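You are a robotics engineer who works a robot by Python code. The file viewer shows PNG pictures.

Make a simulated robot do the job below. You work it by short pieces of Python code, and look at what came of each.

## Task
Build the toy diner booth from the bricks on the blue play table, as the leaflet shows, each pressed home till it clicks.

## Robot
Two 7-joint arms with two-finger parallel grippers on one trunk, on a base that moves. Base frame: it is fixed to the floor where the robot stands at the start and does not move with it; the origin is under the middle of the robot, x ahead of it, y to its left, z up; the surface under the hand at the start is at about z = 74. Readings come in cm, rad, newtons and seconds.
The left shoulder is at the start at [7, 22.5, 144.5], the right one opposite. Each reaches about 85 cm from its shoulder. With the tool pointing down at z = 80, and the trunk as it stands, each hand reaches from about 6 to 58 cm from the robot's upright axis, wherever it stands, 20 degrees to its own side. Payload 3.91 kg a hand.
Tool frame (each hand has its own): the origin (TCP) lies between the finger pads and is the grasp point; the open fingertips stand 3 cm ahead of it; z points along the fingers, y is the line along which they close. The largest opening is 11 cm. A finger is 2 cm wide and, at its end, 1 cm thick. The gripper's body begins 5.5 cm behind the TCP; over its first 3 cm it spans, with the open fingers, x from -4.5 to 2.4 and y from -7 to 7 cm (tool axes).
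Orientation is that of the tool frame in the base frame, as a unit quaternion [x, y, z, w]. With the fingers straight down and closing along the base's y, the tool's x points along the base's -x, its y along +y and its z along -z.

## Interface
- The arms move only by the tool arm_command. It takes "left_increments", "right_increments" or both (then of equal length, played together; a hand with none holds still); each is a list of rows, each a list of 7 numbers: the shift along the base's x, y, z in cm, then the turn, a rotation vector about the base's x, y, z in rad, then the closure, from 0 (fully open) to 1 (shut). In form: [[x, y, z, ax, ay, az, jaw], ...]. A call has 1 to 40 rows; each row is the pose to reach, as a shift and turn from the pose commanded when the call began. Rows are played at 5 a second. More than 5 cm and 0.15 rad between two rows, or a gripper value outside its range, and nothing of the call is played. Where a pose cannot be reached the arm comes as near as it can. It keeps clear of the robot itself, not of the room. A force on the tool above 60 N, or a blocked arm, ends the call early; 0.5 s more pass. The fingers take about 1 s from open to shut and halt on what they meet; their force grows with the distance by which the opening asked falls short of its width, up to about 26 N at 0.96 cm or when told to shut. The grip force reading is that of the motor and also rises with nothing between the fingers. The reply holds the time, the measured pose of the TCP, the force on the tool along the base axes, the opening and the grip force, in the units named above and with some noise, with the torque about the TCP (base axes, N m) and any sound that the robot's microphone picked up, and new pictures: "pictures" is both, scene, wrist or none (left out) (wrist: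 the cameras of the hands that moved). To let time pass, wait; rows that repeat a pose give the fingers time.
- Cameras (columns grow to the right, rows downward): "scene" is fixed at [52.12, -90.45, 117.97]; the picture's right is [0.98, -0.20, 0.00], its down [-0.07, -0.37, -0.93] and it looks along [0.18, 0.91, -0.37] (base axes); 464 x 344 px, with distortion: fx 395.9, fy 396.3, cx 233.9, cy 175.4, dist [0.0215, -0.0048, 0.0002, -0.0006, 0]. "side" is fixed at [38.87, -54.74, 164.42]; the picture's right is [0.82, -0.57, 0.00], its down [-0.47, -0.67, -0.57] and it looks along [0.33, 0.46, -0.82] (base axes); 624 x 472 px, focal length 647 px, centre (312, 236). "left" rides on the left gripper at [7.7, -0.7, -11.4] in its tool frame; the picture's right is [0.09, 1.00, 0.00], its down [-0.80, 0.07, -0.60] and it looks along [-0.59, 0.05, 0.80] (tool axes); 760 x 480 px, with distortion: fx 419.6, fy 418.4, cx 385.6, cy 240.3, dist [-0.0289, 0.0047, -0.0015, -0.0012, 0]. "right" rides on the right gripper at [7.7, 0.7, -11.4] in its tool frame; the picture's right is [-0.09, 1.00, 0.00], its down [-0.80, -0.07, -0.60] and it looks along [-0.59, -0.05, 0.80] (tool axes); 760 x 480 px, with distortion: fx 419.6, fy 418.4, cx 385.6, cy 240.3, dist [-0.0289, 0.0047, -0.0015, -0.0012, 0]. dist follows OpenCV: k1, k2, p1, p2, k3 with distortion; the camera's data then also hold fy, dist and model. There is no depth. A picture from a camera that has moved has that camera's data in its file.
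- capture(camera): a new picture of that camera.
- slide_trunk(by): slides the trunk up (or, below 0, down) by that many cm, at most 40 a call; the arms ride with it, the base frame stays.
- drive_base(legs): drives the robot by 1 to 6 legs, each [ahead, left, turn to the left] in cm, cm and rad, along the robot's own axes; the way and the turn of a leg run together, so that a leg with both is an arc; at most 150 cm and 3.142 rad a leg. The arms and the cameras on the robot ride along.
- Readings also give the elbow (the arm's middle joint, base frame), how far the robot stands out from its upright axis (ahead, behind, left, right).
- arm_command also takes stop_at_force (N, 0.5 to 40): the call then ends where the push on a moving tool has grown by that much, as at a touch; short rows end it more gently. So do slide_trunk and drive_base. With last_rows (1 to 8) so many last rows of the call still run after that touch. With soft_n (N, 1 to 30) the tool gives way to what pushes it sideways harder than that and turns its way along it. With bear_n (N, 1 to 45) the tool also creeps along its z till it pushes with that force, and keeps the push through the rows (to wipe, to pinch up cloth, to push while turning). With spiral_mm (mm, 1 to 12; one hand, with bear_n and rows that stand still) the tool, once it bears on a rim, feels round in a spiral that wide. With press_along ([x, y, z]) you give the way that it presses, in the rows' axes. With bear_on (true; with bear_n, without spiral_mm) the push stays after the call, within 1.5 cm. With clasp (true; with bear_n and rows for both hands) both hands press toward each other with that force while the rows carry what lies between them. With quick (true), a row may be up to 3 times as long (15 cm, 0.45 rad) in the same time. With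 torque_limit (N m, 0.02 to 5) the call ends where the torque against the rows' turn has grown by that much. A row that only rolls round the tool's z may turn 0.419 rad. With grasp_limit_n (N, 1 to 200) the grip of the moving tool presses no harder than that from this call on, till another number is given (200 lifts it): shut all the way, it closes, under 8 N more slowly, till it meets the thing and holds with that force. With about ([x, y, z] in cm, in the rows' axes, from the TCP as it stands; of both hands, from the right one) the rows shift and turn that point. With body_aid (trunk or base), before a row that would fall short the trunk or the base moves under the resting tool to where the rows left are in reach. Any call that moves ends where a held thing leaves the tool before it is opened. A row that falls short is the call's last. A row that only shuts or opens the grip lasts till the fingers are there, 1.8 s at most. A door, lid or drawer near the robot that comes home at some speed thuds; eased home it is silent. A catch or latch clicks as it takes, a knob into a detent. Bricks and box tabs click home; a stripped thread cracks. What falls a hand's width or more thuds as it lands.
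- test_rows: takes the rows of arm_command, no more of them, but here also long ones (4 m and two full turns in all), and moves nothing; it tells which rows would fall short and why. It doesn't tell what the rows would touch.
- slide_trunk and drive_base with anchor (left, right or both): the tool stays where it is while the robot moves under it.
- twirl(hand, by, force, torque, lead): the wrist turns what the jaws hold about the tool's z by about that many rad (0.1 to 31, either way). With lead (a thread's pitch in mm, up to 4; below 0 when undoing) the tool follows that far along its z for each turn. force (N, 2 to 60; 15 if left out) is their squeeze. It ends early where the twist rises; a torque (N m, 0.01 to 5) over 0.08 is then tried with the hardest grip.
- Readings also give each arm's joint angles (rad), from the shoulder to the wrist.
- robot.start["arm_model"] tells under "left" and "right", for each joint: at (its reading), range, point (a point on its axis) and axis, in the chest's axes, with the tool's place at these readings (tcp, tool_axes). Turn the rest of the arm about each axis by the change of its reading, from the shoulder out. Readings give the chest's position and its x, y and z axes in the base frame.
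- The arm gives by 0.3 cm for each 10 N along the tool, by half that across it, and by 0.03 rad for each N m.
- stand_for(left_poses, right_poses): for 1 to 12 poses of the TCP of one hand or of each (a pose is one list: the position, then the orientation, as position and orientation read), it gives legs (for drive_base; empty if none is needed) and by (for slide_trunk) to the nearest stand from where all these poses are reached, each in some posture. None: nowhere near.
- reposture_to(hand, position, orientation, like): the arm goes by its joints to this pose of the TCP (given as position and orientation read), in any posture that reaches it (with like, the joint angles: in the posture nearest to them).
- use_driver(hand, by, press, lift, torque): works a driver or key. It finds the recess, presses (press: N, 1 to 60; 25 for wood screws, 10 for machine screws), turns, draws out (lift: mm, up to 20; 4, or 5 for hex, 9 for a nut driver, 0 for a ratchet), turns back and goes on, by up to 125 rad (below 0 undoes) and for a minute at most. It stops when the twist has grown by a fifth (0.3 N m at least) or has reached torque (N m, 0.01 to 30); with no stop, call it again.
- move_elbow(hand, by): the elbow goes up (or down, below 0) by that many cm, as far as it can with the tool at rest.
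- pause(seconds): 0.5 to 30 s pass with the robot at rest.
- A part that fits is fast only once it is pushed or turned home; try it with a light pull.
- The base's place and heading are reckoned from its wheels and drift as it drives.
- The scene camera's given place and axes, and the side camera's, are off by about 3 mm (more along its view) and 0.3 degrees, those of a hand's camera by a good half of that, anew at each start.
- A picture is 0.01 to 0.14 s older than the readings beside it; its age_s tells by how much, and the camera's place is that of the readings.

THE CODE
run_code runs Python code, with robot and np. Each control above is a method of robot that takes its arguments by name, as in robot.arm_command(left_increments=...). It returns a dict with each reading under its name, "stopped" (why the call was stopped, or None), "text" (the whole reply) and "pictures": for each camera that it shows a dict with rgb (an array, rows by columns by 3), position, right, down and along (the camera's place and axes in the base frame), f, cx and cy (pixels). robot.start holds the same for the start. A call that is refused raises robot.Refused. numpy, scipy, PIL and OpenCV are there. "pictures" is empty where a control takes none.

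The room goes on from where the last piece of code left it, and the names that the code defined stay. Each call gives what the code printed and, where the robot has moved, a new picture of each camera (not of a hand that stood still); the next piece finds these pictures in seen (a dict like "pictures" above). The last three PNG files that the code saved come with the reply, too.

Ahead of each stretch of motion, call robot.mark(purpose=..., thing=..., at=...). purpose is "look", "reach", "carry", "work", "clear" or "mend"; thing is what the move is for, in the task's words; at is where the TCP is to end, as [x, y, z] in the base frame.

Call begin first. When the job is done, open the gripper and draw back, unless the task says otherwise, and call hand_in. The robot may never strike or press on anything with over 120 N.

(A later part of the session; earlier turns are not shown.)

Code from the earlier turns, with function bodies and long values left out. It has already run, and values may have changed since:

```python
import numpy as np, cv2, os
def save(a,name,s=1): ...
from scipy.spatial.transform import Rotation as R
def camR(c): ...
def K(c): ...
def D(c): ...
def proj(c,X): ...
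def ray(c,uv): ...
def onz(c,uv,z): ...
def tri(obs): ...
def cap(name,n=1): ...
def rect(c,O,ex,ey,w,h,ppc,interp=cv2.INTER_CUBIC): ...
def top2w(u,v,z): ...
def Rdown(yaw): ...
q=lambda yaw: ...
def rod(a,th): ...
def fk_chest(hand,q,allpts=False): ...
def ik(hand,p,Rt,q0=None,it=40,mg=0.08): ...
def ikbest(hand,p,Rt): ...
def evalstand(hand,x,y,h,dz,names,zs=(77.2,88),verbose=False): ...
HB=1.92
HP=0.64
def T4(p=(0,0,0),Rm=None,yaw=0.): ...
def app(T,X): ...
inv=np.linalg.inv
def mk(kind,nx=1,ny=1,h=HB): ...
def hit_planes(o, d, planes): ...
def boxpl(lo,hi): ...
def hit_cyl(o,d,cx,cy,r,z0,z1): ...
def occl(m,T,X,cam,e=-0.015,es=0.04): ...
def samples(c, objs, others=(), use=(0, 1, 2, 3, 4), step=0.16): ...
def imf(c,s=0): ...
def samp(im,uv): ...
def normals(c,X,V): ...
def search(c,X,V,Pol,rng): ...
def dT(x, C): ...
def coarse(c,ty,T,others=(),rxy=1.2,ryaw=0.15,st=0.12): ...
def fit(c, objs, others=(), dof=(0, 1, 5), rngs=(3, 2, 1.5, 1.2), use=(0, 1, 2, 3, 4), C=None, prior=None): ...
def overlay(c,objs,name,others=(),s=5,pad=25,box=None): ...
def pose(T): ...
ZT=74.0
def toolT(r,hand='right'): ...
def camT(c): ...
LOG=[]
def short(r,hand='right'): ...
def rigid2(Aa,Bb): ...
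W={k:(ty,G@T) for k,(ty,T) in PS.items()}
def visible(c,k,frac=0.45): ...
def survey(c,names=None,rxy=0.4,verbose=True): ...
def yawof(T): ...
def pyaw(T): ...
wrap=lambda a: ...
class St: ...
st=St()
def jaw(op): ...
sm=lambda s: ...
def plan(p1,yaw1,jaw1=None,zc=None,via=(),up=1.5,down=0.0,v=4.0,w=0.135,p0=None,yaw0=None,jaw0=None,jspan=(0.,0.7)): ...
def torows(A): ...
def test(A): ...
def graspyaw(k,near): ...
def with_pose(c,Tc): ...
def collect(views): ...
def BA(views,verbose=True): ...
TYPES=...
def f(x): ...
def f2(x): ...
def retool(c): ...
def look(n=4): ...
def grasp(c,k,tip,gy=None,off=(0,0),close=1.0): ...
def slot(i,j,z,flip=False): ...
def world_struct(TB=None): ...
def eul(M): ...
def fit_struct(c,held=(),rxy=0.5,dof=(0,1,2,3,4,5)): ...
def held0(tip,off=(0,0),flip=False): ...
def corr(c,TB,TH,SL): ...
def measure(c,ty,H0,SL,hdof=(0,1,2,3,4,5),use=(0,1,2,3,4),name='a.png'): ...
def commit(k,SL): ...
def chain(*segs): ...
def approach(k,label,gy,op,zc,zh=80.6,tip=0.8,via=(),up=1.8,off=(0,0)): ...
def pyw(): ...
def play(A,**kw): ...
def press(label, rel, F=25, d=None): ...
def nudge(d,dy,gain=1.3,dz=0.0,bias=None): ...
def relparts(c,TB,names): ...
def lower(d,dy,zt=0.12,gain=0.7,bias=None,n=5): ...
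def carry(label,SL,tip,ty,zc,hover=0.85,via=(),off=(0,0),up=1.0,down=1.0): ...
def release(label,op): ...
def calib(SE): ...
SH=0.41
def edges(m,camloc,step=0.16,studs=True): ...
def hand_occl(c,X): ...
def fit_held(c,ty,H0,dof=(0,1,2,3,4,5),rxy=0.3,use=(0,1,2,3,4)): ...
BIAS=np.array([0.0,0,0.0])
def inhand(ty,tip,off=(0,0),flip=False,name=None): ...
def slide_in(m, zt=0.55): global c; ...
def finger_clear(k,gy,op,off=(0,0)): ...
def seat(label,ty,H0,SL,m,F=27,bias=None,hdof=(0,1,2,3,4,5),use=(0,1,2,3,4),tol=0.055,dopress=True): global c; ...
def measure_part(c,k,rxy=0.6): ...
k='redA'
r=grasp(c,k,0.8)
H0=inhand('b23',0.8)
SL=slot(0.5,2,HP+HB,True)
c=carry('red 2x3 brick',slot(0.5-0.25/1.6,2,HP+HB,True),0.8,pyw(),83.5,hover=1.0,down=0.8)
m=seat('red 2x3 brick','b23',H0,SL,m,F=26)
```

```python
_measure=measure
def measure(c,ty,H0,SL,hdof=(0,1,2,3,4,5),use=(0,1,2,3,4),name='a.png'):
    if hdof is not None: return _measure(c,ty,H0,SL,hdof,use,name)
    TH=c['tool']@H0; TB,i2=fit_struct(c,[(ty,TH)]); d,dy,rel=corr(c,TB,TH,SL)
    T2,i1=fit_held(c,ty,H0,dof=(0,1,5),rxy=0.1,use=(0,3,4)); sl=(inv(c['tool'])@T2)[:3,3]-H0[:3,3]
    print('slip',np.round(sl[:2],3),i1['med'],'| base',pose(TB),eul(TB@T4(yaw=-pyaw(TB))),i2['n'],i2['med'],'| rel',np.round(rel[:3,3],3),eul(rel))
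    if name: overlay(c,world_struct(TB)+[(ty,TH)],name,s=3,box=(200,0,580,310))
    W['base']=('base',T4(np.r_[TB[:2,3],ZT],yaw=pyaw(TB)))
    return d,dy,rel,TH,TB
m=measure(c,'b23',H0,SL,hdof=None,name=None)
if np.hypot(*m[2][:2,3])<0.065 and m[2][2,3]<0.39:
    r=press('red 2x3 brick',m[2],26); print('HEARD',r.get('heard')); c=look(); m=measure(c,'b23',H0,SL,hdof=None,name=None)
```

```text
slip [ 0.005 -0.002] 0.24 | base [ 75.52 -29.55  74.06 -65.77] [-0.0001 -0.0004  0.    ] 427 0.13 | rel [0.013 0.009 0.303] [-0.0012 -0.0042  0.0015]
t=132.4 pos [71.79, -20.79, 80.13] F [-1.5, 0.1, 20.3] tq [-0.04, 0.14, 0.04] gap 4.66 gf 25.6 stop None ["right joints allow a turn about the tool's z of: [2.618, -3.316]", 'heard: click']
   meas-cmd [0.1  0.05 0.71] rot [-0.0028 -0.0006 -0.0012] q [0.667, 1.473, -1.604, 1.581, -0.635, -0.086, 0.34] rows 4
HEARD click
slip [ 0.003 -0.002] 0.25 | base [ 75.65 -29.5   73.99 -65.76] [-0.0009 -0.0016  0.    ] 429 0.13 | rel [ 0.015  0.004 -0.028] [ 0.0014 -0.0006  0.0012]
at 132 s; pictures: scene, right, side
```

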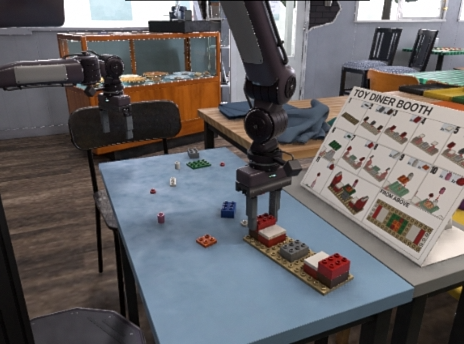

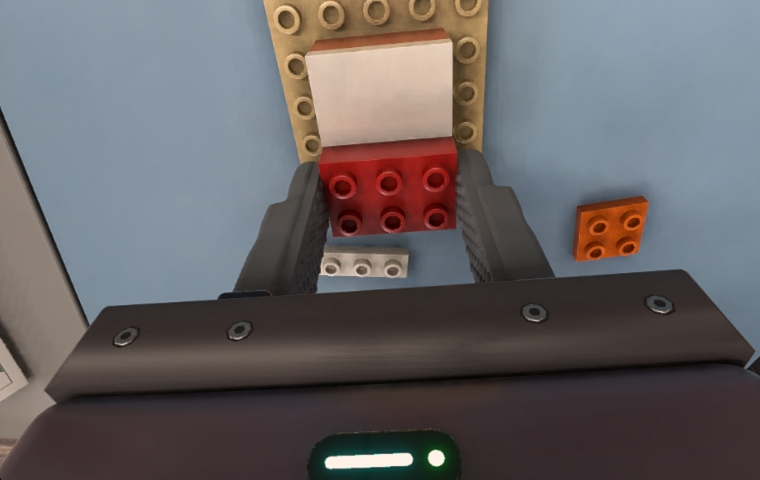

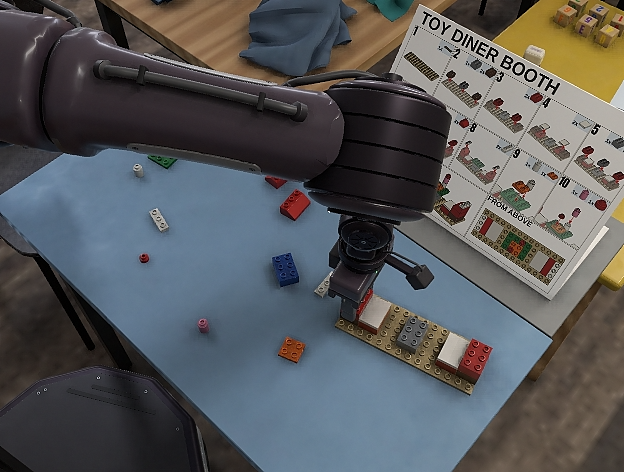

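```python
commit('redA',SL)
def blend(Ha,Hb): return T4((Ha[:3,3]+Hb[:3,3])/2,R.from_matrix([Ha[:3,:3],Hb[:3,:3]]).mean().as_matrix())
def at_hover(ty,H0,SL,hdof=(0,1,2,3,4,5),use=(0,1,2,3,4)):
    m=measure(c,ty,H0,SL,hdof=hdof,use=use); H1=inv(c['tool'])@m[3]; dv=np.linalg.norm(H1[:3,3]-H0[:3,3]); print('grip pose change %.3f'%dv); assert dv<0.15
    H=blend(H0,H1); TH=c['tool']@H; d,dy,rel=corr(c,m[4],TH,SL); assert np.hypot(*rel[:2,3])<0.6
    return H,(d,dy,rel,TH,m[4])
release('red 2x3 brick',7.0)
k='grayA'; T=W[k][1]
for near in (3.1,0):
    A=plan([T[0,3],T[1,3],80.6],graspyaw(k,near),jaw(7.0),zc=84.0,up=1.8,down=0.2); A=np.r_[A,[np.r_[A[-1,:2],77.6,A[-1,3:]]]]; print(near,len(A),test(A))
```

```text
t=133.2 pos [71.74, -20.83, 80.08] F [0.1, -0.5, 0.1] tq [0.03, -0.01, -0.01] gap 6.94 gf 0.0 stop None ["right joints allow a turn about the tool's z of: [2.618, -3.316]"]
   meas-cmd [ 0.05  0.01 -0.07] rot [-0.0017  0.0011 -0.0012] q [0.663, 1.48, -1.604, 1.593, -0.634, -0.093, 0.342] rows 2
3.1 19 every row is in reach
0 20 every row is in reach
at 133 s; pictures: scene, right, side
```

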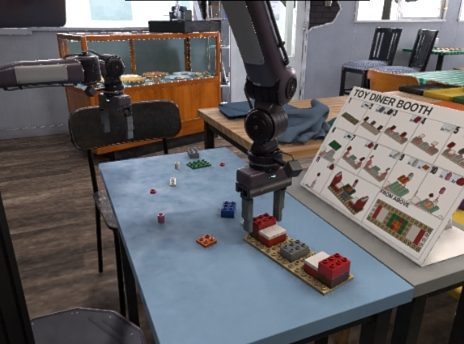

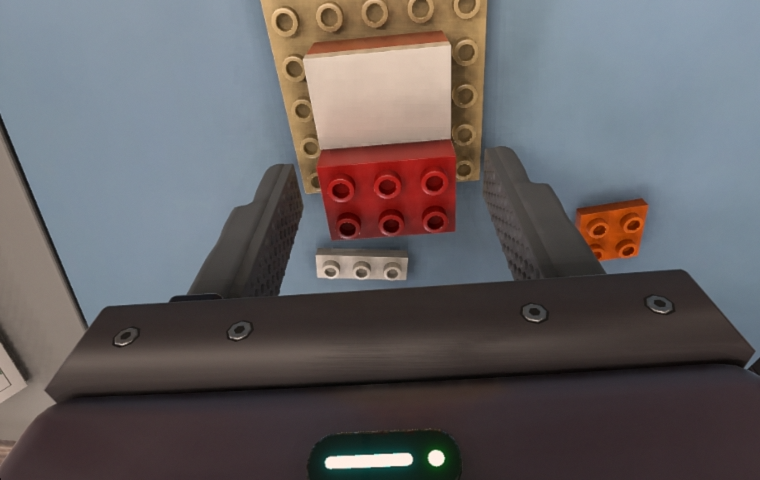

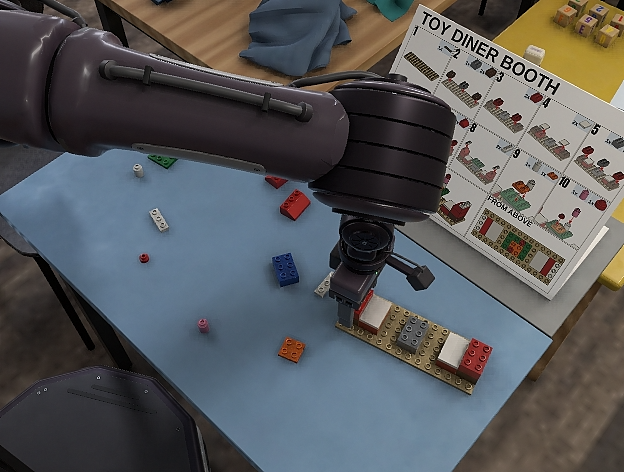

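```python
def path_clear(A,held=None,skip0=1.2,skip1=1.2,extra=()):
    # least distance of fingers / held part to the model and loose parts, away from the path's two ends
    P=np.r_[[np.r_[st.p,st.yaw,st.jaw]],A]; t=np.linspace(0,len(P)-1,len(P)*6); Q=np.stack([np.interp(t,np.arange(len(P)),P[:,k]) for k in range(5)],1); best=(99,)
    obs=world_struct()+[v for kk,v in W.items() if kk!='base' and kk not in extra]
    for q in Q:
        if np.linalg.norm(q[:2]-P[0,:2])<skip0 or np.linalg.norm(q[:2]-P[-1,:2])<skip1: continue
        g=(11*(1-q[4]) if held is None else st.r['right_finger_gap'])/2
        pts=[(x,s*(g+y),z) for x in (-1,0,1) for s in (1,-1) for y,z in ((0,3),(1.1,3),(0,1.5),(1.3,1.5),(2,0))]
        if held is not None:
            m_=TYPES[held[0]]; pts+=list(app(held[1],[(x,y,0) for x in np.linspace(-m_['a'],m_['a'],5) for y in np.linspace(-m_['b'],m_['b'],5)]))
        X=app(T4(q[:3],Rdown(q[3])),pts)
        for ty,T in obs:
            m_=TYPES[ty]; L=app(inv(T),X); e=np.c_[np.abs(L[:,:2])-[m_['a'],m_['b']],L[:,2]-m_['h']-(SH if m_['studs'] else 0)]
            best=min(best,(round(float(np.linalg.norm(np.maximum(e,0),axis=1).min()),2),ty,np.round(q[:3],1).tolist()))
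    return best
def approach(k,label,gy,op,zc,zh=80.6,tip=0.8,via=(),up=1.8,off=(0,0)):
    T=W[k][1]; fc=finger_clear(k,gy,op,off); p=T[:3,3]+Rdown(gy)@np.r_[off,0]
    A=plan([p[0],p[1],zh],gy,jaw(op),zc=zc,up=up,down=0.2,via=via); pc=path_clear(A); print('finger clearance',fc,'path',pc); assert fc[0]>0.4 and pc[0]>0.8
    robot.mark(purpose='reach',thing=label,at=[float(p[0]),float(p[1]),ZT+3+tip])
    play(A); c=look(); measure_part(c,k); return c
def carry(label,SL,H,ty,zc,hover=0.95,via=(),up=1.0,down=0.9,k=None,minc=0.8):
    tg=W['base'][1]@SL; p=tg[:3,3]+[0,0,hover]-Rdown(ty)@H[:3,3]
    A=plan(p+[0,0,0.3],ty,zc=zc,up=up,down=down-0.3,via=via); A=np.r_[A,[np.r_[p+[0,0,0.1],A[-1,3:]],np.r_[p,A[-1,3:]]]]
    pc=path_clear(A,(W[k][0],H),extra=(k,)); print('path',pc); assert pc[0]>minc
    robot.mark(purpose='carry',thing=label,at=[float(v) for v in p-[0,0,hover]])
    play(A); return look()
k='grayA'; c=approach(k,'grey 2x3 brick',graspyaw(k,3.1),7.0,84.0,up=1.8)
r=grasp(c,k,0.8); assert 4.4<r['right_finger_gap']<4.9
H0=inhand('b23',0.8)
SL=slot(6.5,2,HP+HB,True); c=carry('grey 2x3 brick',SL,H0,pyw(),84.8,k=k)
H0,m=at_hover('b23',H0,SL)
m=seat('grey 2x3 brick','b23',H0,SL,m,F=26,hdof=None)
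```

```text
finger clearance (1.68, 'green') path (1.47, 'b23', [71.5, -19.4, 83.2])
t=137.6 pos [63.37, 35.44, 80.57] F [0.2, -0.4, -0.4] tq [0.01, 0.0, -0.01] gap 6.94 gf 0.1 stop None ["right joints allow a turn about the tool's z of: [0.175, -3.142]"]
   meas-cmd [ 0.04  0.43 -0.03] rot [-0.0001  0.004  -0.003 ] q [1.143, -0.302, -2.299, 0.26, -0.974, 0.405, -0.093] rows 18
grayA at [63.62 35.03 74.    3.96] moved [0.29 0.02 0.   0.47] score 0.64 261 293 0.15 free z [63.62 35.03 74.01  3.96] 0.15
shift [ 0.28 -0.36 -2.75] dyaw 0.012
t=139.0 pos [63.47, 34.83, 78.22] F [-0.5, -0.4, 0.6] tq [-0.01, -0.01, 0.02] gap 6.94 gf 0.1 stop None ['right hand out of reach, approached as far as the arm can: row 4 (row 4: joint 3 at its end (1 is at the shoulder); short by 0.5 cm and 0.0 rad)', "right joints allow a turn about the tool's z of: [0.0, -3.142]"]
   meas-cmd [-0.18 -0.25  0.4 ] rot [-0.0041  0.0039 -0.0045] q [1.114, -0.314, -2.553, 0.272, -0.806, 0.562, 0.103] rows 5
Traceback (most recent call last):
  File "code51", line 29, in <module>
    r=grasp(c,k,0.8); assert 4.4<r['right_finger_gap']<4.9
                             ^^^^^^^^^^^^^^^^^^^^^^^^^^^^^
AssertionError
at 139 s; pictures: scene, right, side
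```

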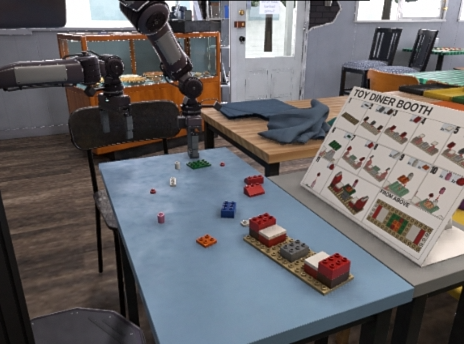

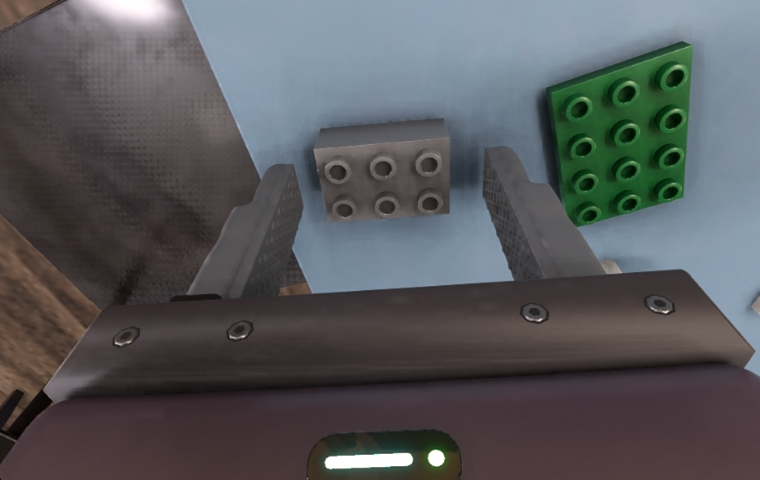

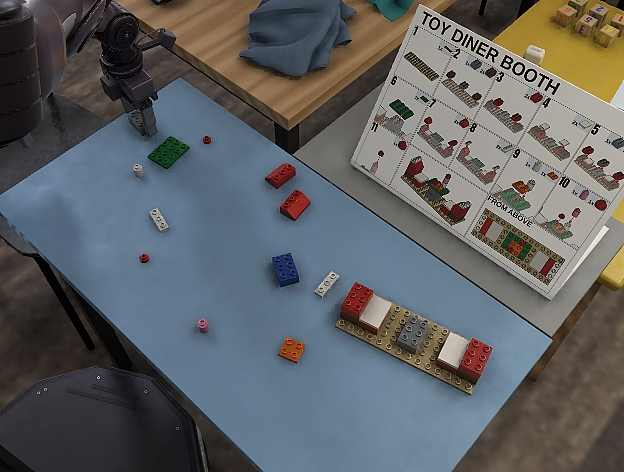

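```python
print(st.p,st.r['right_position'],st.r['right_elbow'],st.r['trunk travel left (down, up)']); st.jaw=jaw(7.0)
c=look(); T=measure_part(c,'grayA'); print(np.round(app(inv(c['tool']),T[:3,3]),2))
SL=slot(6.5,2,HP+HB,True); tg=W['base'][1]@SL
A=plan(tg[:3,3]+[0,0,4.8],pyw(),zc=84.8,up=1.0,down=0.6); print(test(A))
```

```text
[63.47 34.83 78.22] [63.47, 34.83, 78.22] [51.03, 11.5, 119.66] [-83.0, 11.0]
grayA at [63.64 35.04 74.01  3.93] moved [ 0.02  0.01  0.   -0.03] score 0.59 265 293 0.15 free z [63.65 35.04 74.03  3.93] 0.14
[ 0.22 -0.18  4.26]
every row is in reach
at 139 s; pictures: scene, side
```

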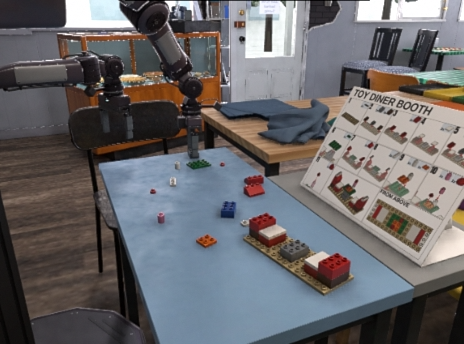

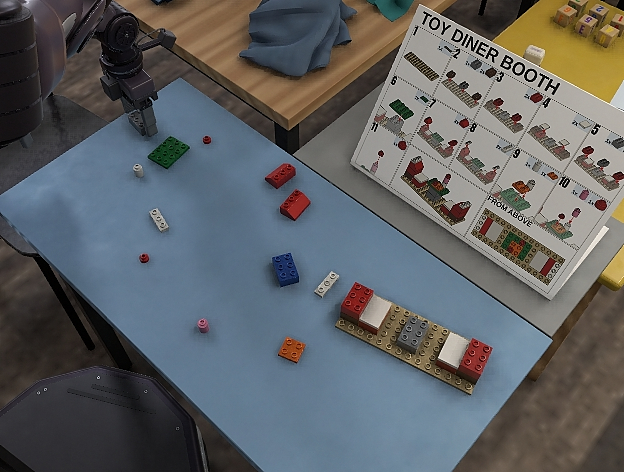

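```python
robot.mark(purpose='reach',thing='grey 2x3 brick',at=[63.5,34.8,77.7])
r=robot.slide_trunk(by=-0.5); LOG.append(r); st.r=r; short(r); st.p=np.array(r['right_position'],float)
r=play([np.r_[st.p,st.yaw,1.0]],check=False); assert 4.4<r['right_finger_gap']<4.9
k='grayA'; H0=inhand('b23',0.76,off=(-0.2,0))
c=carry('grey 2x3 brick',SL,H0,pyw(),85.0,k=k,hover=1.3)
H0,m=at_hover('b23',H0,SL)
```

```text
t=139.8 pos [63.51, 34.83, 77.59] F [0.1, 0.5, 0.3] tq [0.0, -0.01, 0.0] gap 6.94 gf 0.0 stop None []
t=141.3 pos [63.47, 34.85, 77.64] F [-0.3, -0.8, -0.6] tq [0.01, -0.02, -0.02] gap 4.65 gf 26.2 stop None ["right joints allow a turn about the tool's z of: [0.0, -3.142]"]
   meas-cmd [-0.04  0.02  0.05] rot [-0.0041  0.0039 -0.0045] q [1.107, -0.319, -2.559, 0.262, -0.805, 0.567, 0.101] rows 1
in hand [0.262 0.005 3.748] [-0.0015  0.0035  0.0002] [  63.7    34.81   73.93 -176.14] 237 261 0.15
path (2.3, 'b23', [74.3, -22.5, 84.9])
t=146.2 pos [75.61, -29.68, 81.83] F [-0.2, -0.3, 0.1] tq [-0.01, 0.0, 0.03] gap 4.65 gf 25.8 stop None ["right joints allow a turn about the tool's z of: [2.793, -3.142]"]
   meas-cmd [ 0.06 -0.42  0.22] rot [ 0.0011  0.0017 -0.0044] q [1.199, 1.576, -2.155, 1.429, -0.618, 0.119, 0.188] rows 23
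held [0.261 0.012 3.752] [ 0.0036 -0.0016 -0.0001] 255 262 0.16 | base [ 75.64 -29.54  73.99 -65.72] [-0.0028 -0.0027  0.    ] 689 718 0.16
rel [-0.312  0.172  1.537] [ 0.0045 -0.0043 -0.0047]
grip pose change 0.008
at 146 s; pictures: scene, right, left, side, a.png
```

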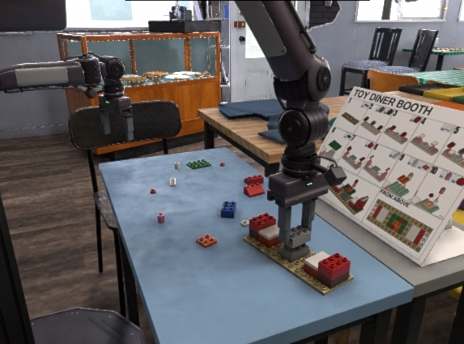

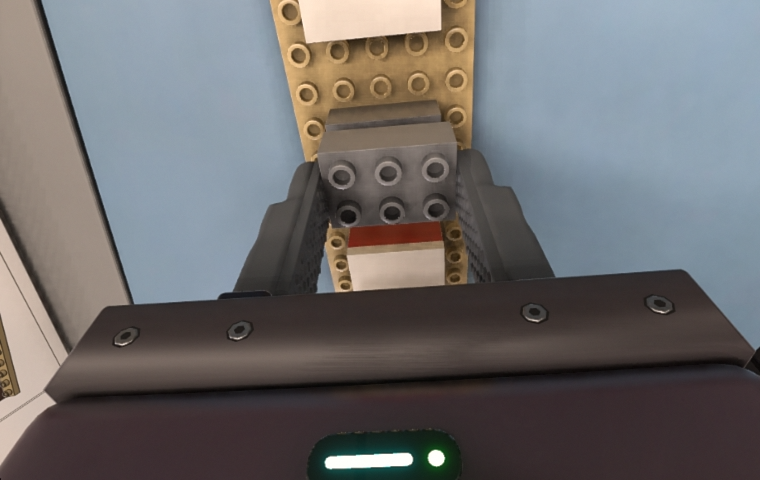

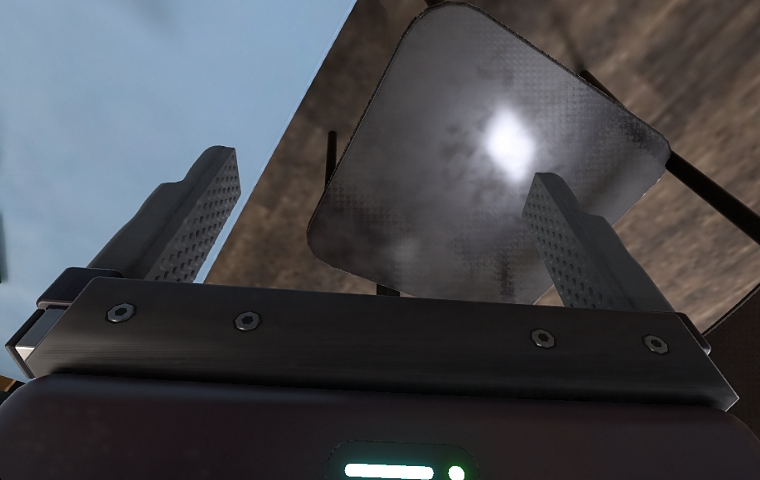

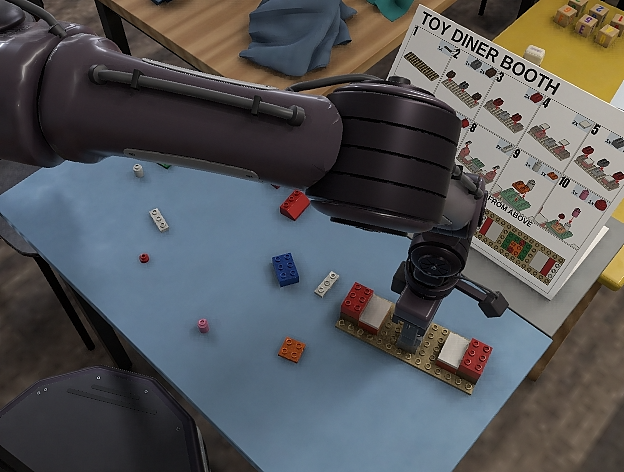

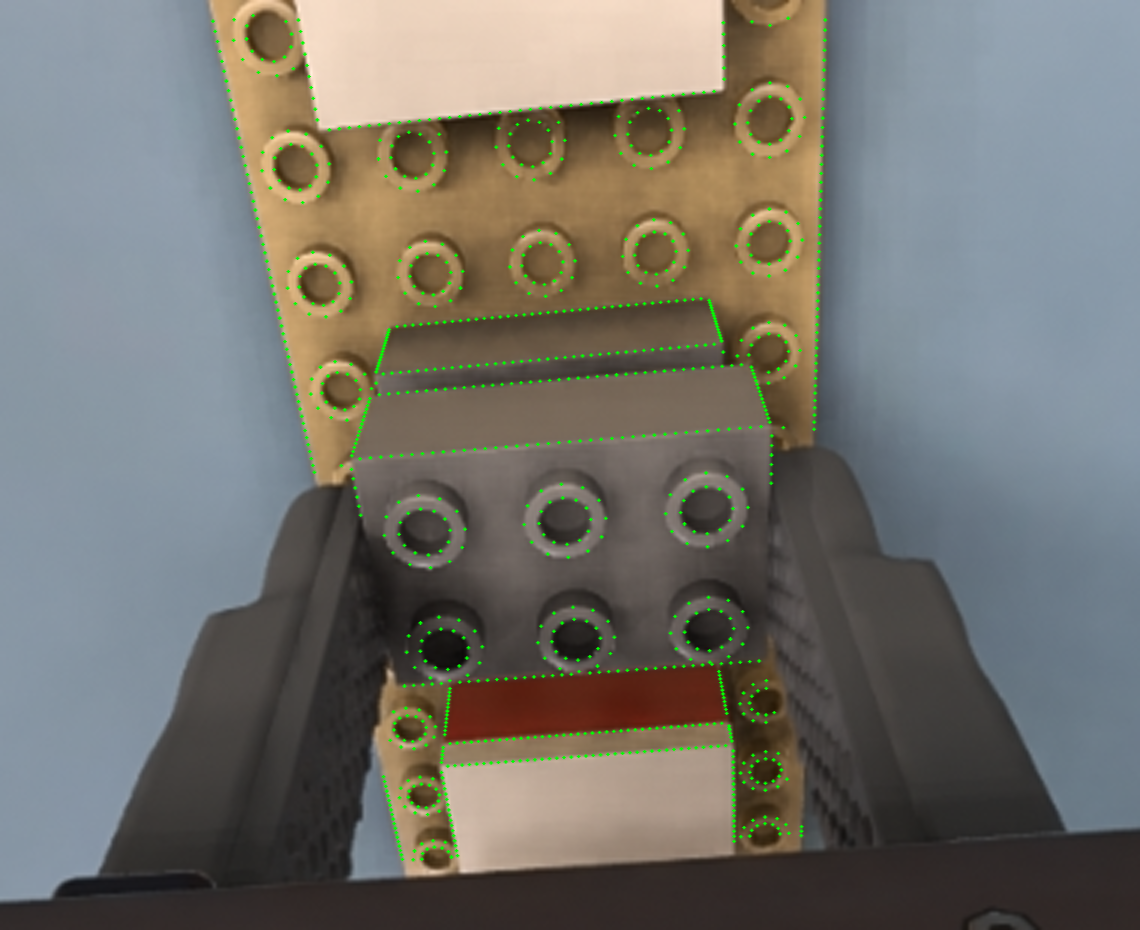

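```python
m=seat('grey 2x3 brick','b23',H0,SL,m,F=26,hdof=None)
T=W['green'][1]
for near in (3.4,0.3):
    gy=graspyaw('green',near); A=plan([T[0,3],T[1,3],79.4],gy,jaw(7.0),zc=84.5,up=2.5,down=0.2); A=np.r_[A,[np.r_[A[-1,:2],77.0,A[-1,3:]]]]; print(np.degrees(gy),len(A),test(A),finger_clear('green',gy,6.5))
```

```text
t=147.1 pos [75.63, -29.32, 80.97] F [0.2, -0.7, 1.2] tq [0.05, -0.01, 0.0] gap 4.65 gf 26.1 stop None ["right joints allow a turn about the tool's z of: [2.793, -3.142]"]
   meas-cmd [-0.    0.04  0.06] rot [ 0.0011  0.0017 -0.0068] q [1.178, 1.543, -2.168, 1.412, -0.585, 0.122, 0.213] rows 3
slip [ 0.003 -0.002] 0.15 | base [ 75.7  -29.52  74.01 -65.71] [-0.0028 -0.0041  0.    ] 638 0.16 | rel [0.036 0.018 0.625] [ 0.0038 -0.0037 -0.0042]
t=148.2 pos [75.49, -29.29, 80.56] F [-0.3, 0.5, 5.8] tq [-0.01, 0.04, 0.03] gap 4.65 gf 26.0 stop None ["right joints allow a turn about the tool's z of: [2.793, -3.142]"]
   meas-cmd [-0.16  0.08  0.1 ] rot [ 0.0011  0.0017 -0.0093] q [1.169, 1.532, -2.171, 1.4, -0.574, 0.131, 0.216] rows 4
slip [ 0.003 -0.002] 0.17 | base [ 75.59 -29.43  73.91 -65.9 ] [-0.0018 -0.0028  0.    ] 645 0.17 | rel [-0.008  0.004  0.366] [ 0.0036 -0.002  -0.0011]
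t=149.2 pos [75.52, -29.31, 80.34] F [-1.7, -1.0, 23.2] tq [-0.03, 0.14, 0.08] gap 4.65 gf 26.5 stop None ["right joints allow a turn about the tool's z of: [2.793, -3.142]", 'heard: click']
   meas-cmd [-0.13  0.06  0.83] rot [-0.0006  0.0028 -0.011 ] q [1.154, 1.511, -2.176, 1.377, -0.557, 0.143, 0.227] rows 4
HEARD click
slip [-0.004 -0.   ] 0.16 | base [ 75.62 -29.58  74.03 -65.88] [-0.003  -0.0018  0.    ] 663 0.16 | rel [-0.006  0.005  0.025] [ 0.003  -0.0016 -0.0023]
199.05175883430059 20 every row is in reach (2.24, 'grayA')
19.05175883430057 20 every row is in reach (2.24, 'grayA')
at 149 s; pictures: scene, right, side
```

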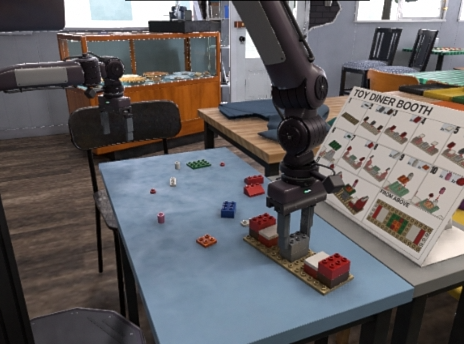

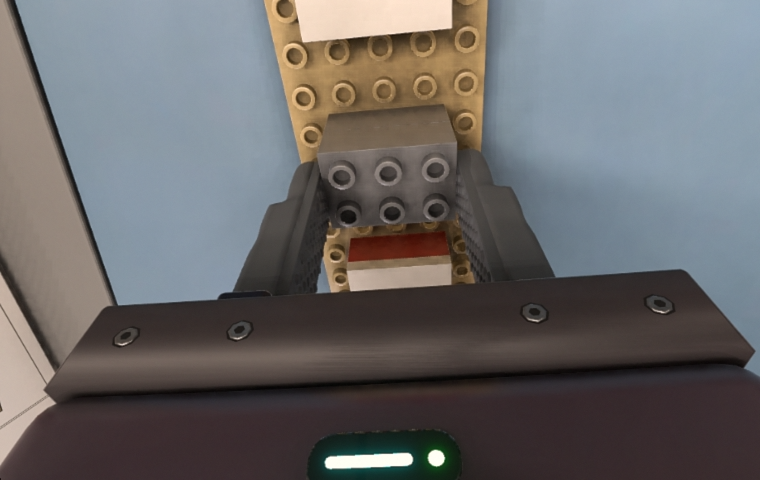

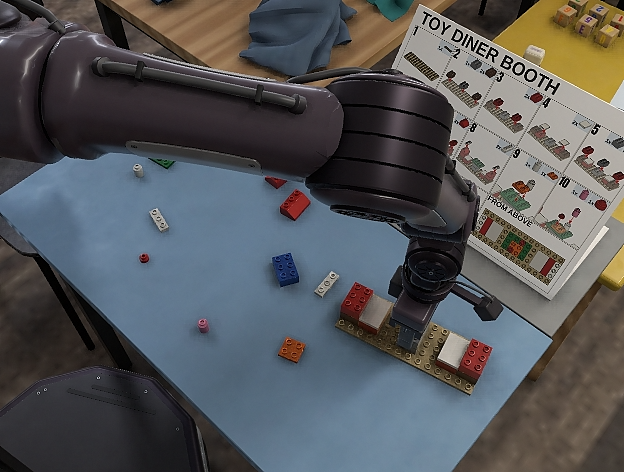

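```python
commit('grayA',SL)
release('grey 2x3 brick',6.8)
k='green'; c=approach(k,'green 3x4 plate',graspyaw(k,3.4),6.8,85.0,zh=79.4,tip=0.18,up=2.2)
r=grasp(c,k,0.2); assert 4.4<r['right_finger_gap']<4.9
H0=inhand('p34',0.18)
SL=slot(6.5,2,HP+2*HB,True); c=carry('green 3x4 plate',SL,H0,pyw(),85.0,k=k)
H0,m=at_hover('p34',H0,SL)
m=seat('green 3x4 plate','p34',H0,SL,m,F=26,hdof=None)
```

```text
t=150.1 pos [75.55, -29.29, 80.34] F [1.0, -0.2, 0.0] tq [-0.01, 0.0, -0.01] gap 6.72 gf 0.1 stop None ["right joints allow a turn about the tool's z of: [2.793, -3.142]"]
   meas-cmd [-0.1   0.08 -0.02] rot [0.     0.     0.0007] q [1.159, 1.524, -2.169, 1.395, -0.565, 0.131, 0.215] rows 2
finger clearance (4.3, 'rr1') path (2.01, 'b23', [75.3, -27.9, 83.8])
t=154.9 pos [63.7, 25.77, 79.49] F [0.2, 0.6, -0.3] tq [-0.01, 0.01, -0.01] gap 6.72 gf 0.1 stop None ["right joints allow a turn about the tool's z of: [5.76, -2.967]"]
   meas-cmd [-0.24 -0.01  0.09] rot [ 0.0013  0.0043 -0.0071] q [1.22, 0.223, -1.988, 1.038, -0.974, -0.058, -0.332] rows 19
green at [64.27 25.74 74.   19.16] moved [ 0.33 -0.04  0.    0.11] score 0.73 447 461 0.23 free z [64.25 25.73 73.92 19.14] 0.16
shift [ 0.43 -0.01 -2.3 ] dyaw 0.010
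t=157.3 pos [64.27, 25.69, 77.01] F [-0.6, -0.2, -0.1] tq [-0.01, -0.02, 0.01] gap 4.69 gf 26.3 stop None ["right joints allow a turn about the tool's z of: [5.76, -2.967]"]
   meas-cmd [-0.04 -0.08 -0.12] rot [-0.0033  0.0075 -0.0068] q [1.173, 0.173, -2.009, 0.916, -0.939, -0.023, -0.387] rows 5
in hand [-0.059  0.005  3.135] [ 0.0019  0.006  -0.0027] [  64.2    25.74   73.93 -161.  ] 428 452 0.17
path (2.25, 'b23', [75.4, -28.4, 84.3])
t=162.6 pos [75.67, -29.51, 82.57] F [0.3, -0.8, -0.3] tq [0.0, -0.01, 0.01] gap 4.69 gf 26.1 stop None ["right joints allow a turn about the tool's z of: [2.793, -3.142]"]
   meas-cmd [0.02 0.12 0.  ] rot [ 0.005  -0.0033 -0.005 ] q [1.066, 1.6, -1.995, 1.454, -0.637, 0.108, 0.183] rows 21
held [-0.055  0.004  3.122] [-0.0007  0.0013 -0.0005] 420 452 0.17 | base [ 75.78 -29.47  74.01 -65.41] [-0.0025 -0.0019  0.    ] 480 491 0.13
rel [0.077 0.121 0.939] [-0.0024  0.0012 -0.0177]
grip pose change 0.014
t=163.5 pos [75.73, -29.52, 82.2] F [0.1, 0.0, 0.2] tq [-0.04, 0.0, -0.02] gap 4.69 gf 25.9 stop None ["right joints allow a turn about the tool's z of: [2.793, -3.142]"]
   meas-cmd [-0.05  0.1  -0.05] rot [ 0.0028  0.0006 -0.0074] q [1.059, 1.588, -1.998, 1.438, -0.632, 0.117, 0.171] rows 3
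slip [-0.003 -0.001] 0.19 | base [ 75.76 -29.48  73.95 -65.51] [-0.0032 -0.0019  0.    ] 465 0.12 | rel [0.013 0.056 0.664] [ 0.0002  0.     -0.002 ]
t=164.3 pos [75.72, -29.59, 82.07] F [-0.2, 0.5, -0.1] tq [0.02, -0.01, 0.0] gap 4.69 gf 26.1 stop None ["right joints allow a turn about the tool's z of: [2.793, -3.142]"]
   meas-cmd [-0.1  -0.   -0.13] rot [ 0.0028  0.0006 -0.0092] q [1.058, 1.583, -2.0, 1.435, -0.628, 0.119, 0.173] rows 2
slip [-0.003 -0.001] 0.18 | base [ 75.79 -29.5   73.93 -65.46] [-0.003 -0.002  0.   ] 478 0.12 | rel [ 0.028 -0.024  0.527] [ 0.0002 -0.0004 -0.002 ]
t=165.3 pos [75.83, -29.46, 81.84] F [-0.4, -0.4, 2.7] tq [0.0, 0.03, 0.01] gap 4.69 gf 25.8 stop None ["right joints allow a turn about the tool's z of: [2.793, -3.142]"]
   meas-cmd [0.04 0.15 0.04] rot [ 0.0051 -0.0032 -0.0093] q [1.051, 1.578, -2.002, 1.428, -0.62, 0.122, 0.175] rows 4
slip [-0.003 -0.001] 0.17 | base [ 75.88 -29.54  73.91 -65.35] [-0.0025 -0.0032  0.    ] 466 0.13 | rel [0.024 0.001 0.333] [-0.0007 -0.0009 -0.0033]
t=166.3 pos [75.88, -29.61, 81.59] F [-2.2, -2.1, 20.0] tq [-0.03, 0.09, 0.04] gap 4.69 gf 25.7 stop None ["right joints allow a turn about the tool's z of: [2.793, -3.142]", 'heard: click']
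   meas-cmd [ 0.09 -0.    0.8 ] rot [ 0.0051 -0.0032 -0.0093] q [1.038, 1.557, -2.007, 1.403, -0.602, 0.134, 0.182] rows 4
HEARD click
slip [-0.011  0.   ] 0.18 | base [ 75.86 -29.57  74.02 -65.31] [-0.0028 -0.0035  0.    ] 443 0.14 | rel [ 0.026 -0.004 -0.048] [-0.0009  0.0003 -0.0047]
at 166 s; pictures: scene, right, side, a.png
```

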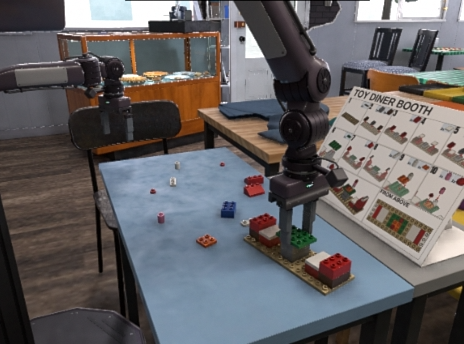

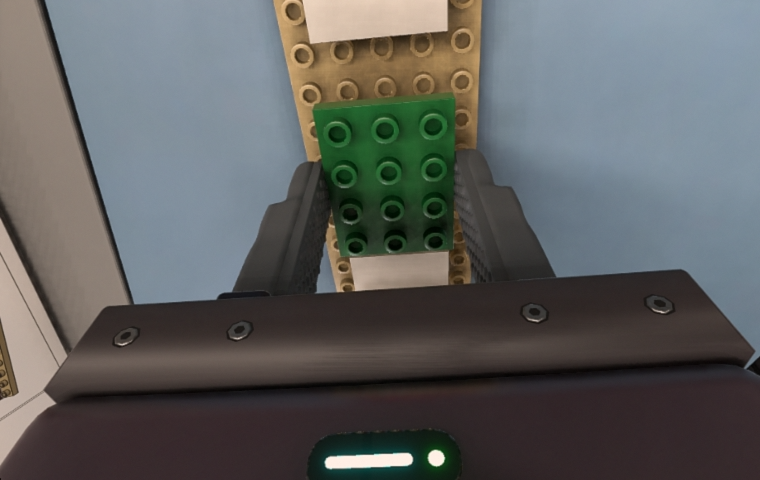

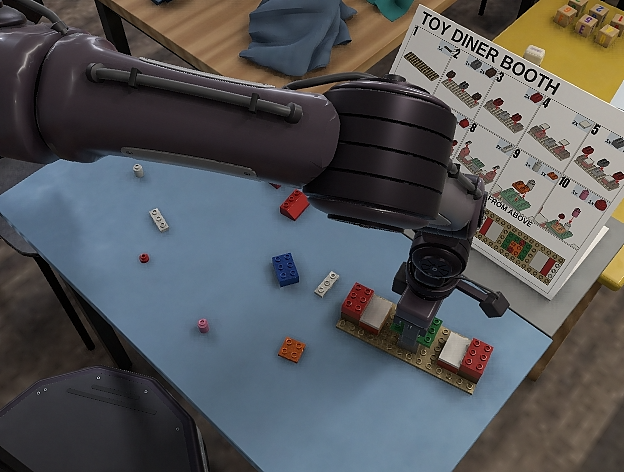

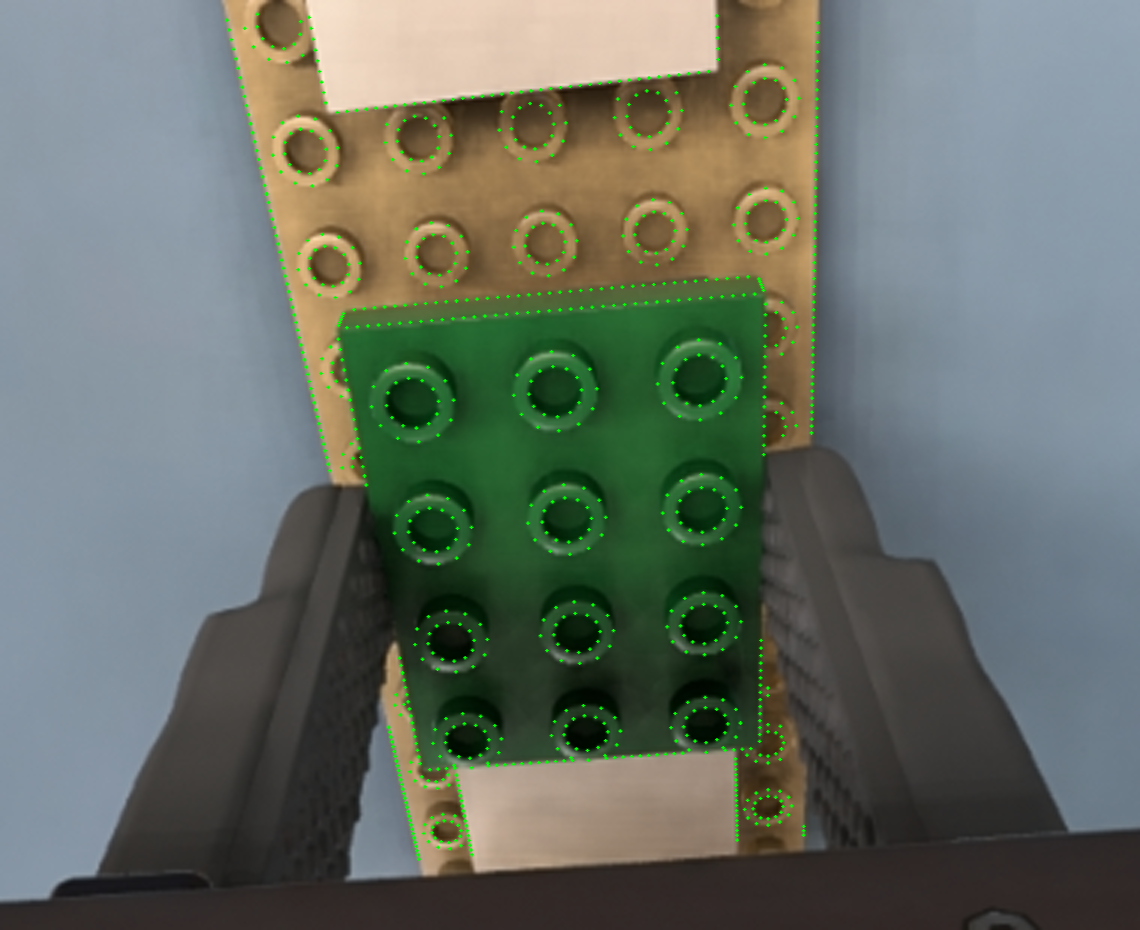

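```python
commit('green',SL)
release('green 3x4 plate',7.0)
k='slopeB'
try: c=approach(k,'red slope brick',graspyaw(k,1.9),7.0,85.0,tip=0.5,up=1.6)
except AssertionError: c=look()
for LIP in (0.3,0.4,0.5,0.6,0.7):
    ty,T=W[k]; M,inf=fit(c,[(ty,T)],dof=(0,1,2,5)); print(LIP,pose(M@T),inf['n'],inf['med'],np.round(np.mean(np.minimum(np.abs(inf['r']),1)),3))
LIP=0.4; overlay(c,[W[k]],'a.png',s=6);
```

```text
t=167.2 pos [75.8, -29.6, 81.69] F [0.2, 0.0, 0.6] tq [0.01, -0.01, -0.01] gap 7.0 gf 0.1 stop None ["right joints allow a turn about the tool's z of: [2.793, -3.142]"]
   meas-cmd [0.01 0.01 0.08] rot [ 0.0034 -0.0021  0.0006] q [1.042, 1.571, -2.0, 1.421, -0.613, 0.124, 0.171] rows 2
finger clearance (3.51, 'slopeA') path (1.86, 'p34', [75.8, -28.2, 84.3])
t=170.0 pos [75.66, 1.38, 80.63] F [0.6, 0.4, 0.1] tq [0.01, -0.02, -0.02] gap 7.0 gf 0.0 stop None ["right joints allow a turn about the tool's z of: [2.443, -4.014]"]
   meas-cmd [ 0.07 -0.    0.03] rot [ 0.0012  0.0016 -0.0061] q [1.134, 0.976, -1.815, 1.405, -0.932, -0.143, 0.775] rows 12
slopeB at [ 75.86   1.52  74.   -71.07] moved [ 0.27  0.14  0.   -0.48] score 0.70 212 236 0.28 free z [ 75.86   1.53  73.98 -71.08] 0.29
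0.3 [ 75.86   1.53  73.98 -71.07] 215 0.24 0.388
0.4 [ 75.86   1.53  73.98 -71.08] 211 0.29 0.398
0.5 [ 75.85   1.53  73.97 -71.11] 209 0.24 0.397
0.6 [ 75.85   1.55  73.94 -71.09] 234 0.32 0.358
0.7 [ 75.85   1.54  73.96 -71.12] 236 0.19 0.273
at 170 s; pictures: scene, right, side, a.png
```

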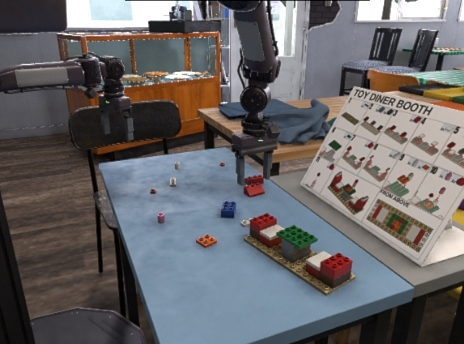

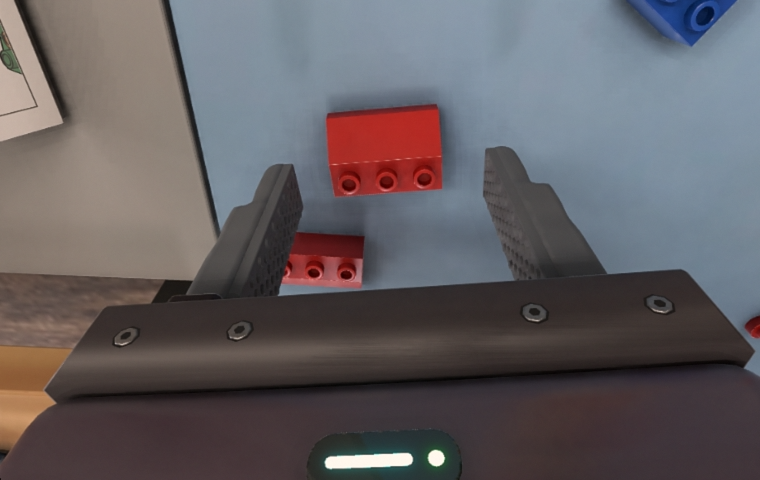

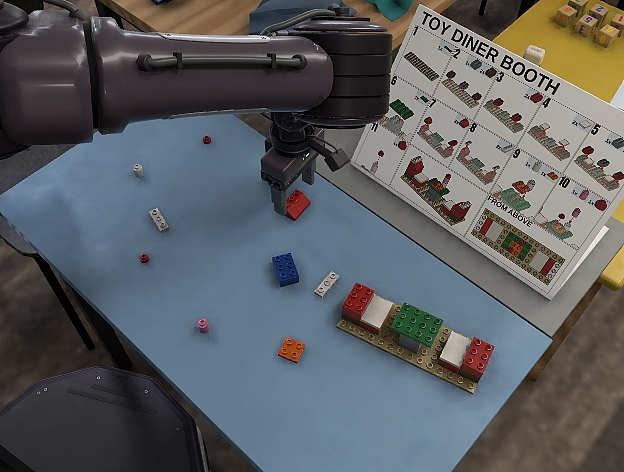

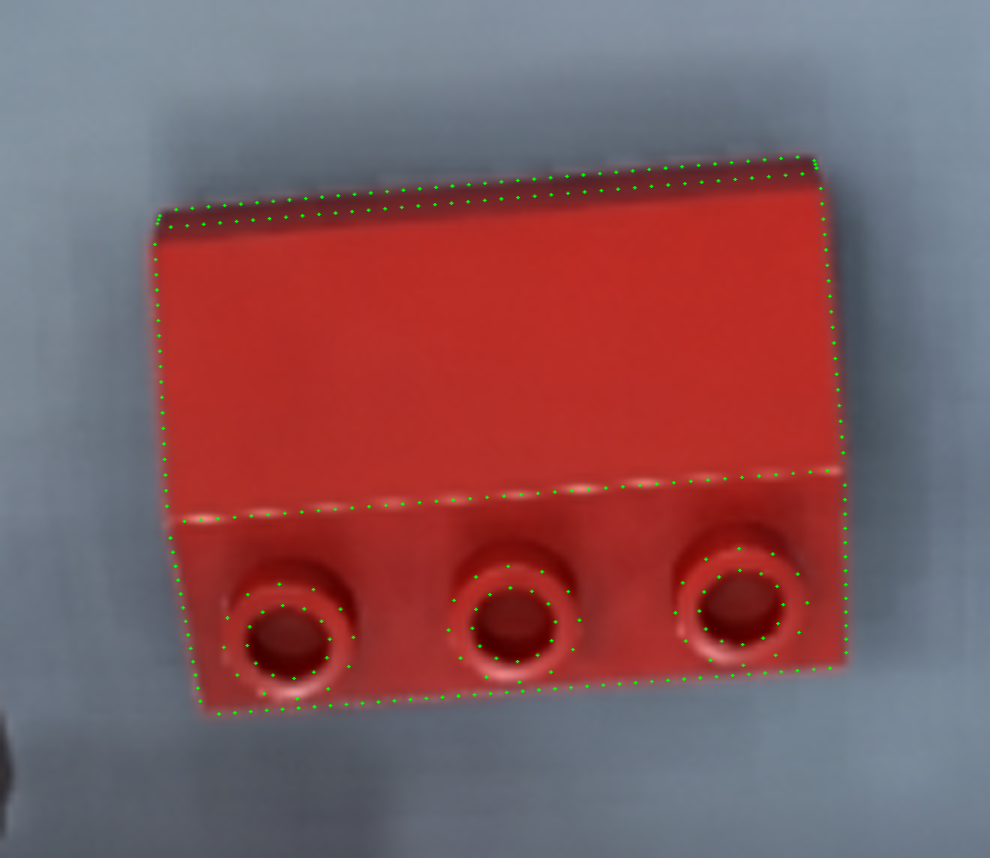

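```python
_edges2=edges
def edges(m,camloc,step=0.16,studs=True):
    P,Tn,Pol,Cl=_edges2(m,camloc,step,studs)
    if m['kind']=='slope' and camloc[0]>-2:
        ok=~((np.abs(P[:,0])<1e-6)&(Cl==0)); P,Tn,Pol,Cl=P[ok],Tn[ok],Pol[ok],Cl[ok]
    return P,Tn,Pol,Cl
for LIP in (0.64,0.68,0.72,0.76,0.8):
    ty,T=W[k]; M,inf=fit(c,[(ty,T)],dof=(0,1,2,5)); print(LIP,pose(M@T),inf['n'],inf['med'],np.round(np.mean(np.minimum(np.abs(inf['r']),1)),3))
LIP=0.71; measure_part(c,k)
r=grasp(c,k,0.45); assert 4.4<r['right_finger_gap']<4.9
H0=inhand('slope',0.45,flip=True)
SL=slot(0.5,2,HP+2*HB,False); c=carry('red slope brick',SL,H0,pyw(),85.0,k=k)
H0,m=at_hover('slope',H0,SL)
m=seat('red slope brick','slope',H0,SL,m,F=26,hdof=None)
```

```text
0.64 [ 75.85   1.55  73.94 -71.12] 207 0.23 0.269
0.68 [ 75.85   1.54  73.94 -71.13] 207 0.18 0.225
0.72 [ 75.85   1.53  73.95 -71.15] 207 0.17 0.216
0.76 [ 75.85   1.53  73.96 -71.18] 207 0.22 0.251
0.8 [ 75.85   1.53  73.96 -71.21] 209 0.25 0.297
slopeB at [ 75.85   1.52  73.98 -71.14] moved [-0.01 -0.01  0.   -0.06] score 0.69 207 209 0.16 free z [ 75.85   1.54  73.95 -71.14] 0.17
shift [ 0.18  0.13 -3.28] dyaw -0.003
t=172.5 pos [75.71, 1.38, 77.35] F [-0.3, 0.4, 0.2] tq [-0.02, 0.03, 0.03] gap 4.67 gf 26.0 stop None ["right joints allow a turn about the tool's z of: [2.618, -4.014]"]
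   meas-cmd [-0.07 -0.13  0.02] rot [ 0.0028  0.0005 -0.0051] q [1.066, 0.911, -1.82, 1.297, -0.859, -0.127, 0.74] rows 5
in hand [0.058 0.007 3.314] [ 0.0009 -0.0006  0.0028] [ 75.7    1.34  74.   -70.86] 158 172 0.14
path (2.22, 'b23', [72.1, -19.3, 84.4])
t=175.2 pos [71.97, -20.82, 82.72] F [0.4, -0.2, -1.1] tq [-0.01, 0.02, 0.01] gap 4.67 gf 26.0 stop None ["right joints allow a turn about the tool's z of: [2.618, -3.316]"]
   meas-cmd [ 0.14 -0.03 -0.02] rot [ 0.0061 -0.0016 -0.0106] q [1.023, 1.571, -1.892, 1.689, -0.698, -0.089, 0.349] rows 12
held [0.077 0.006 3.318] [-0.0005 -0.0038 -0.001 ] 164 172 0.21 | base [ 76.01 -29.62  74.02 -64.98] [-0.0007 -0.004   0.    ] 461 480 0.14
rel [-0.008  0.013  0.99 ] [ 0.0003  0.0035 -0.0146]
grip pose change 0.020
t=176.1 pos [71.97, -20.75, 82.59] F [0.5, 0.0, 0.3] tq [0.06, -0.01, 0.01] gap 4.67 gf 26.1 stop None ["right joints allow a turn about the tool's z of: [2.618, -3.316]"]
   meas-cmd [0.11 0.07 0.22] rot [ 0.0038  0.0023 -0.0088] q [1.018, 1.559, -1.895, 1.677, -0.691, -0.086, 0.335] rows 3
slip [ 0.009 -0.001] 0.22 | base [ 75.91 -29.58  74.12 -64.99] [-0.0033 -0.0032  0.    ] 467 0.16 | rel [-0.028  0.11   0.621] [-0.0012  0.0066  0.0015]
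t=176.5 pos [71.85, -20.85, 82.37] F [0.4, 1.0, -0.4] tq [0.0, 0.0, -0.02] gap 4.67 gf 25.8 stop None ["right joints allow a turn about the tool's z of: [2.618, -3.316]"]
   meas-cmd [ 0.04  0.02 -0.01] rot [ 0.0044 -0.0004 -0.0075] q [1.016, 1.56, -1.895, 1.681, -0.688, -0.086, 0.335] rows 2
slip [ 0.009 -0.002] 0.24 | base [ 75.83 -29.66  74.01 -65.  ] [-0.003  -0.0047  0.    ] 459 0.15 | rel [-0.024  0.067  0.592] [-0.0005  0.007   0.0011]
t=177.2 pos [71.82, -20.92, 82.47] F [-0.2, 0.7, 1.1] tq [0.0, -0.03, 0.01] gap 4.67 gf 25.9 stop None ["right joints allow a turn about the tool's z of: [2.618, -3.316]"]
   meas-cmd [ 0.05 -0.01  0.13] rot [ 0.0044 -0.0005 -0.0065] q [1.012, 1.56, -1.897, 1.679, -0.682, -0.087, 0.335] rows 2
slip [ 0.009 -0.003] 0.24 | base [ 75.95 -29.59  74.11 -65.02] [-0.0032 -0.0043  0.    ] 473 0.14 | rel [ 0.015 -0.119  0.476] [-0.0007  0.0072  0.0009]
NOT ALIGNED
at 177 s; pictures: scene, right, side, a.png
```

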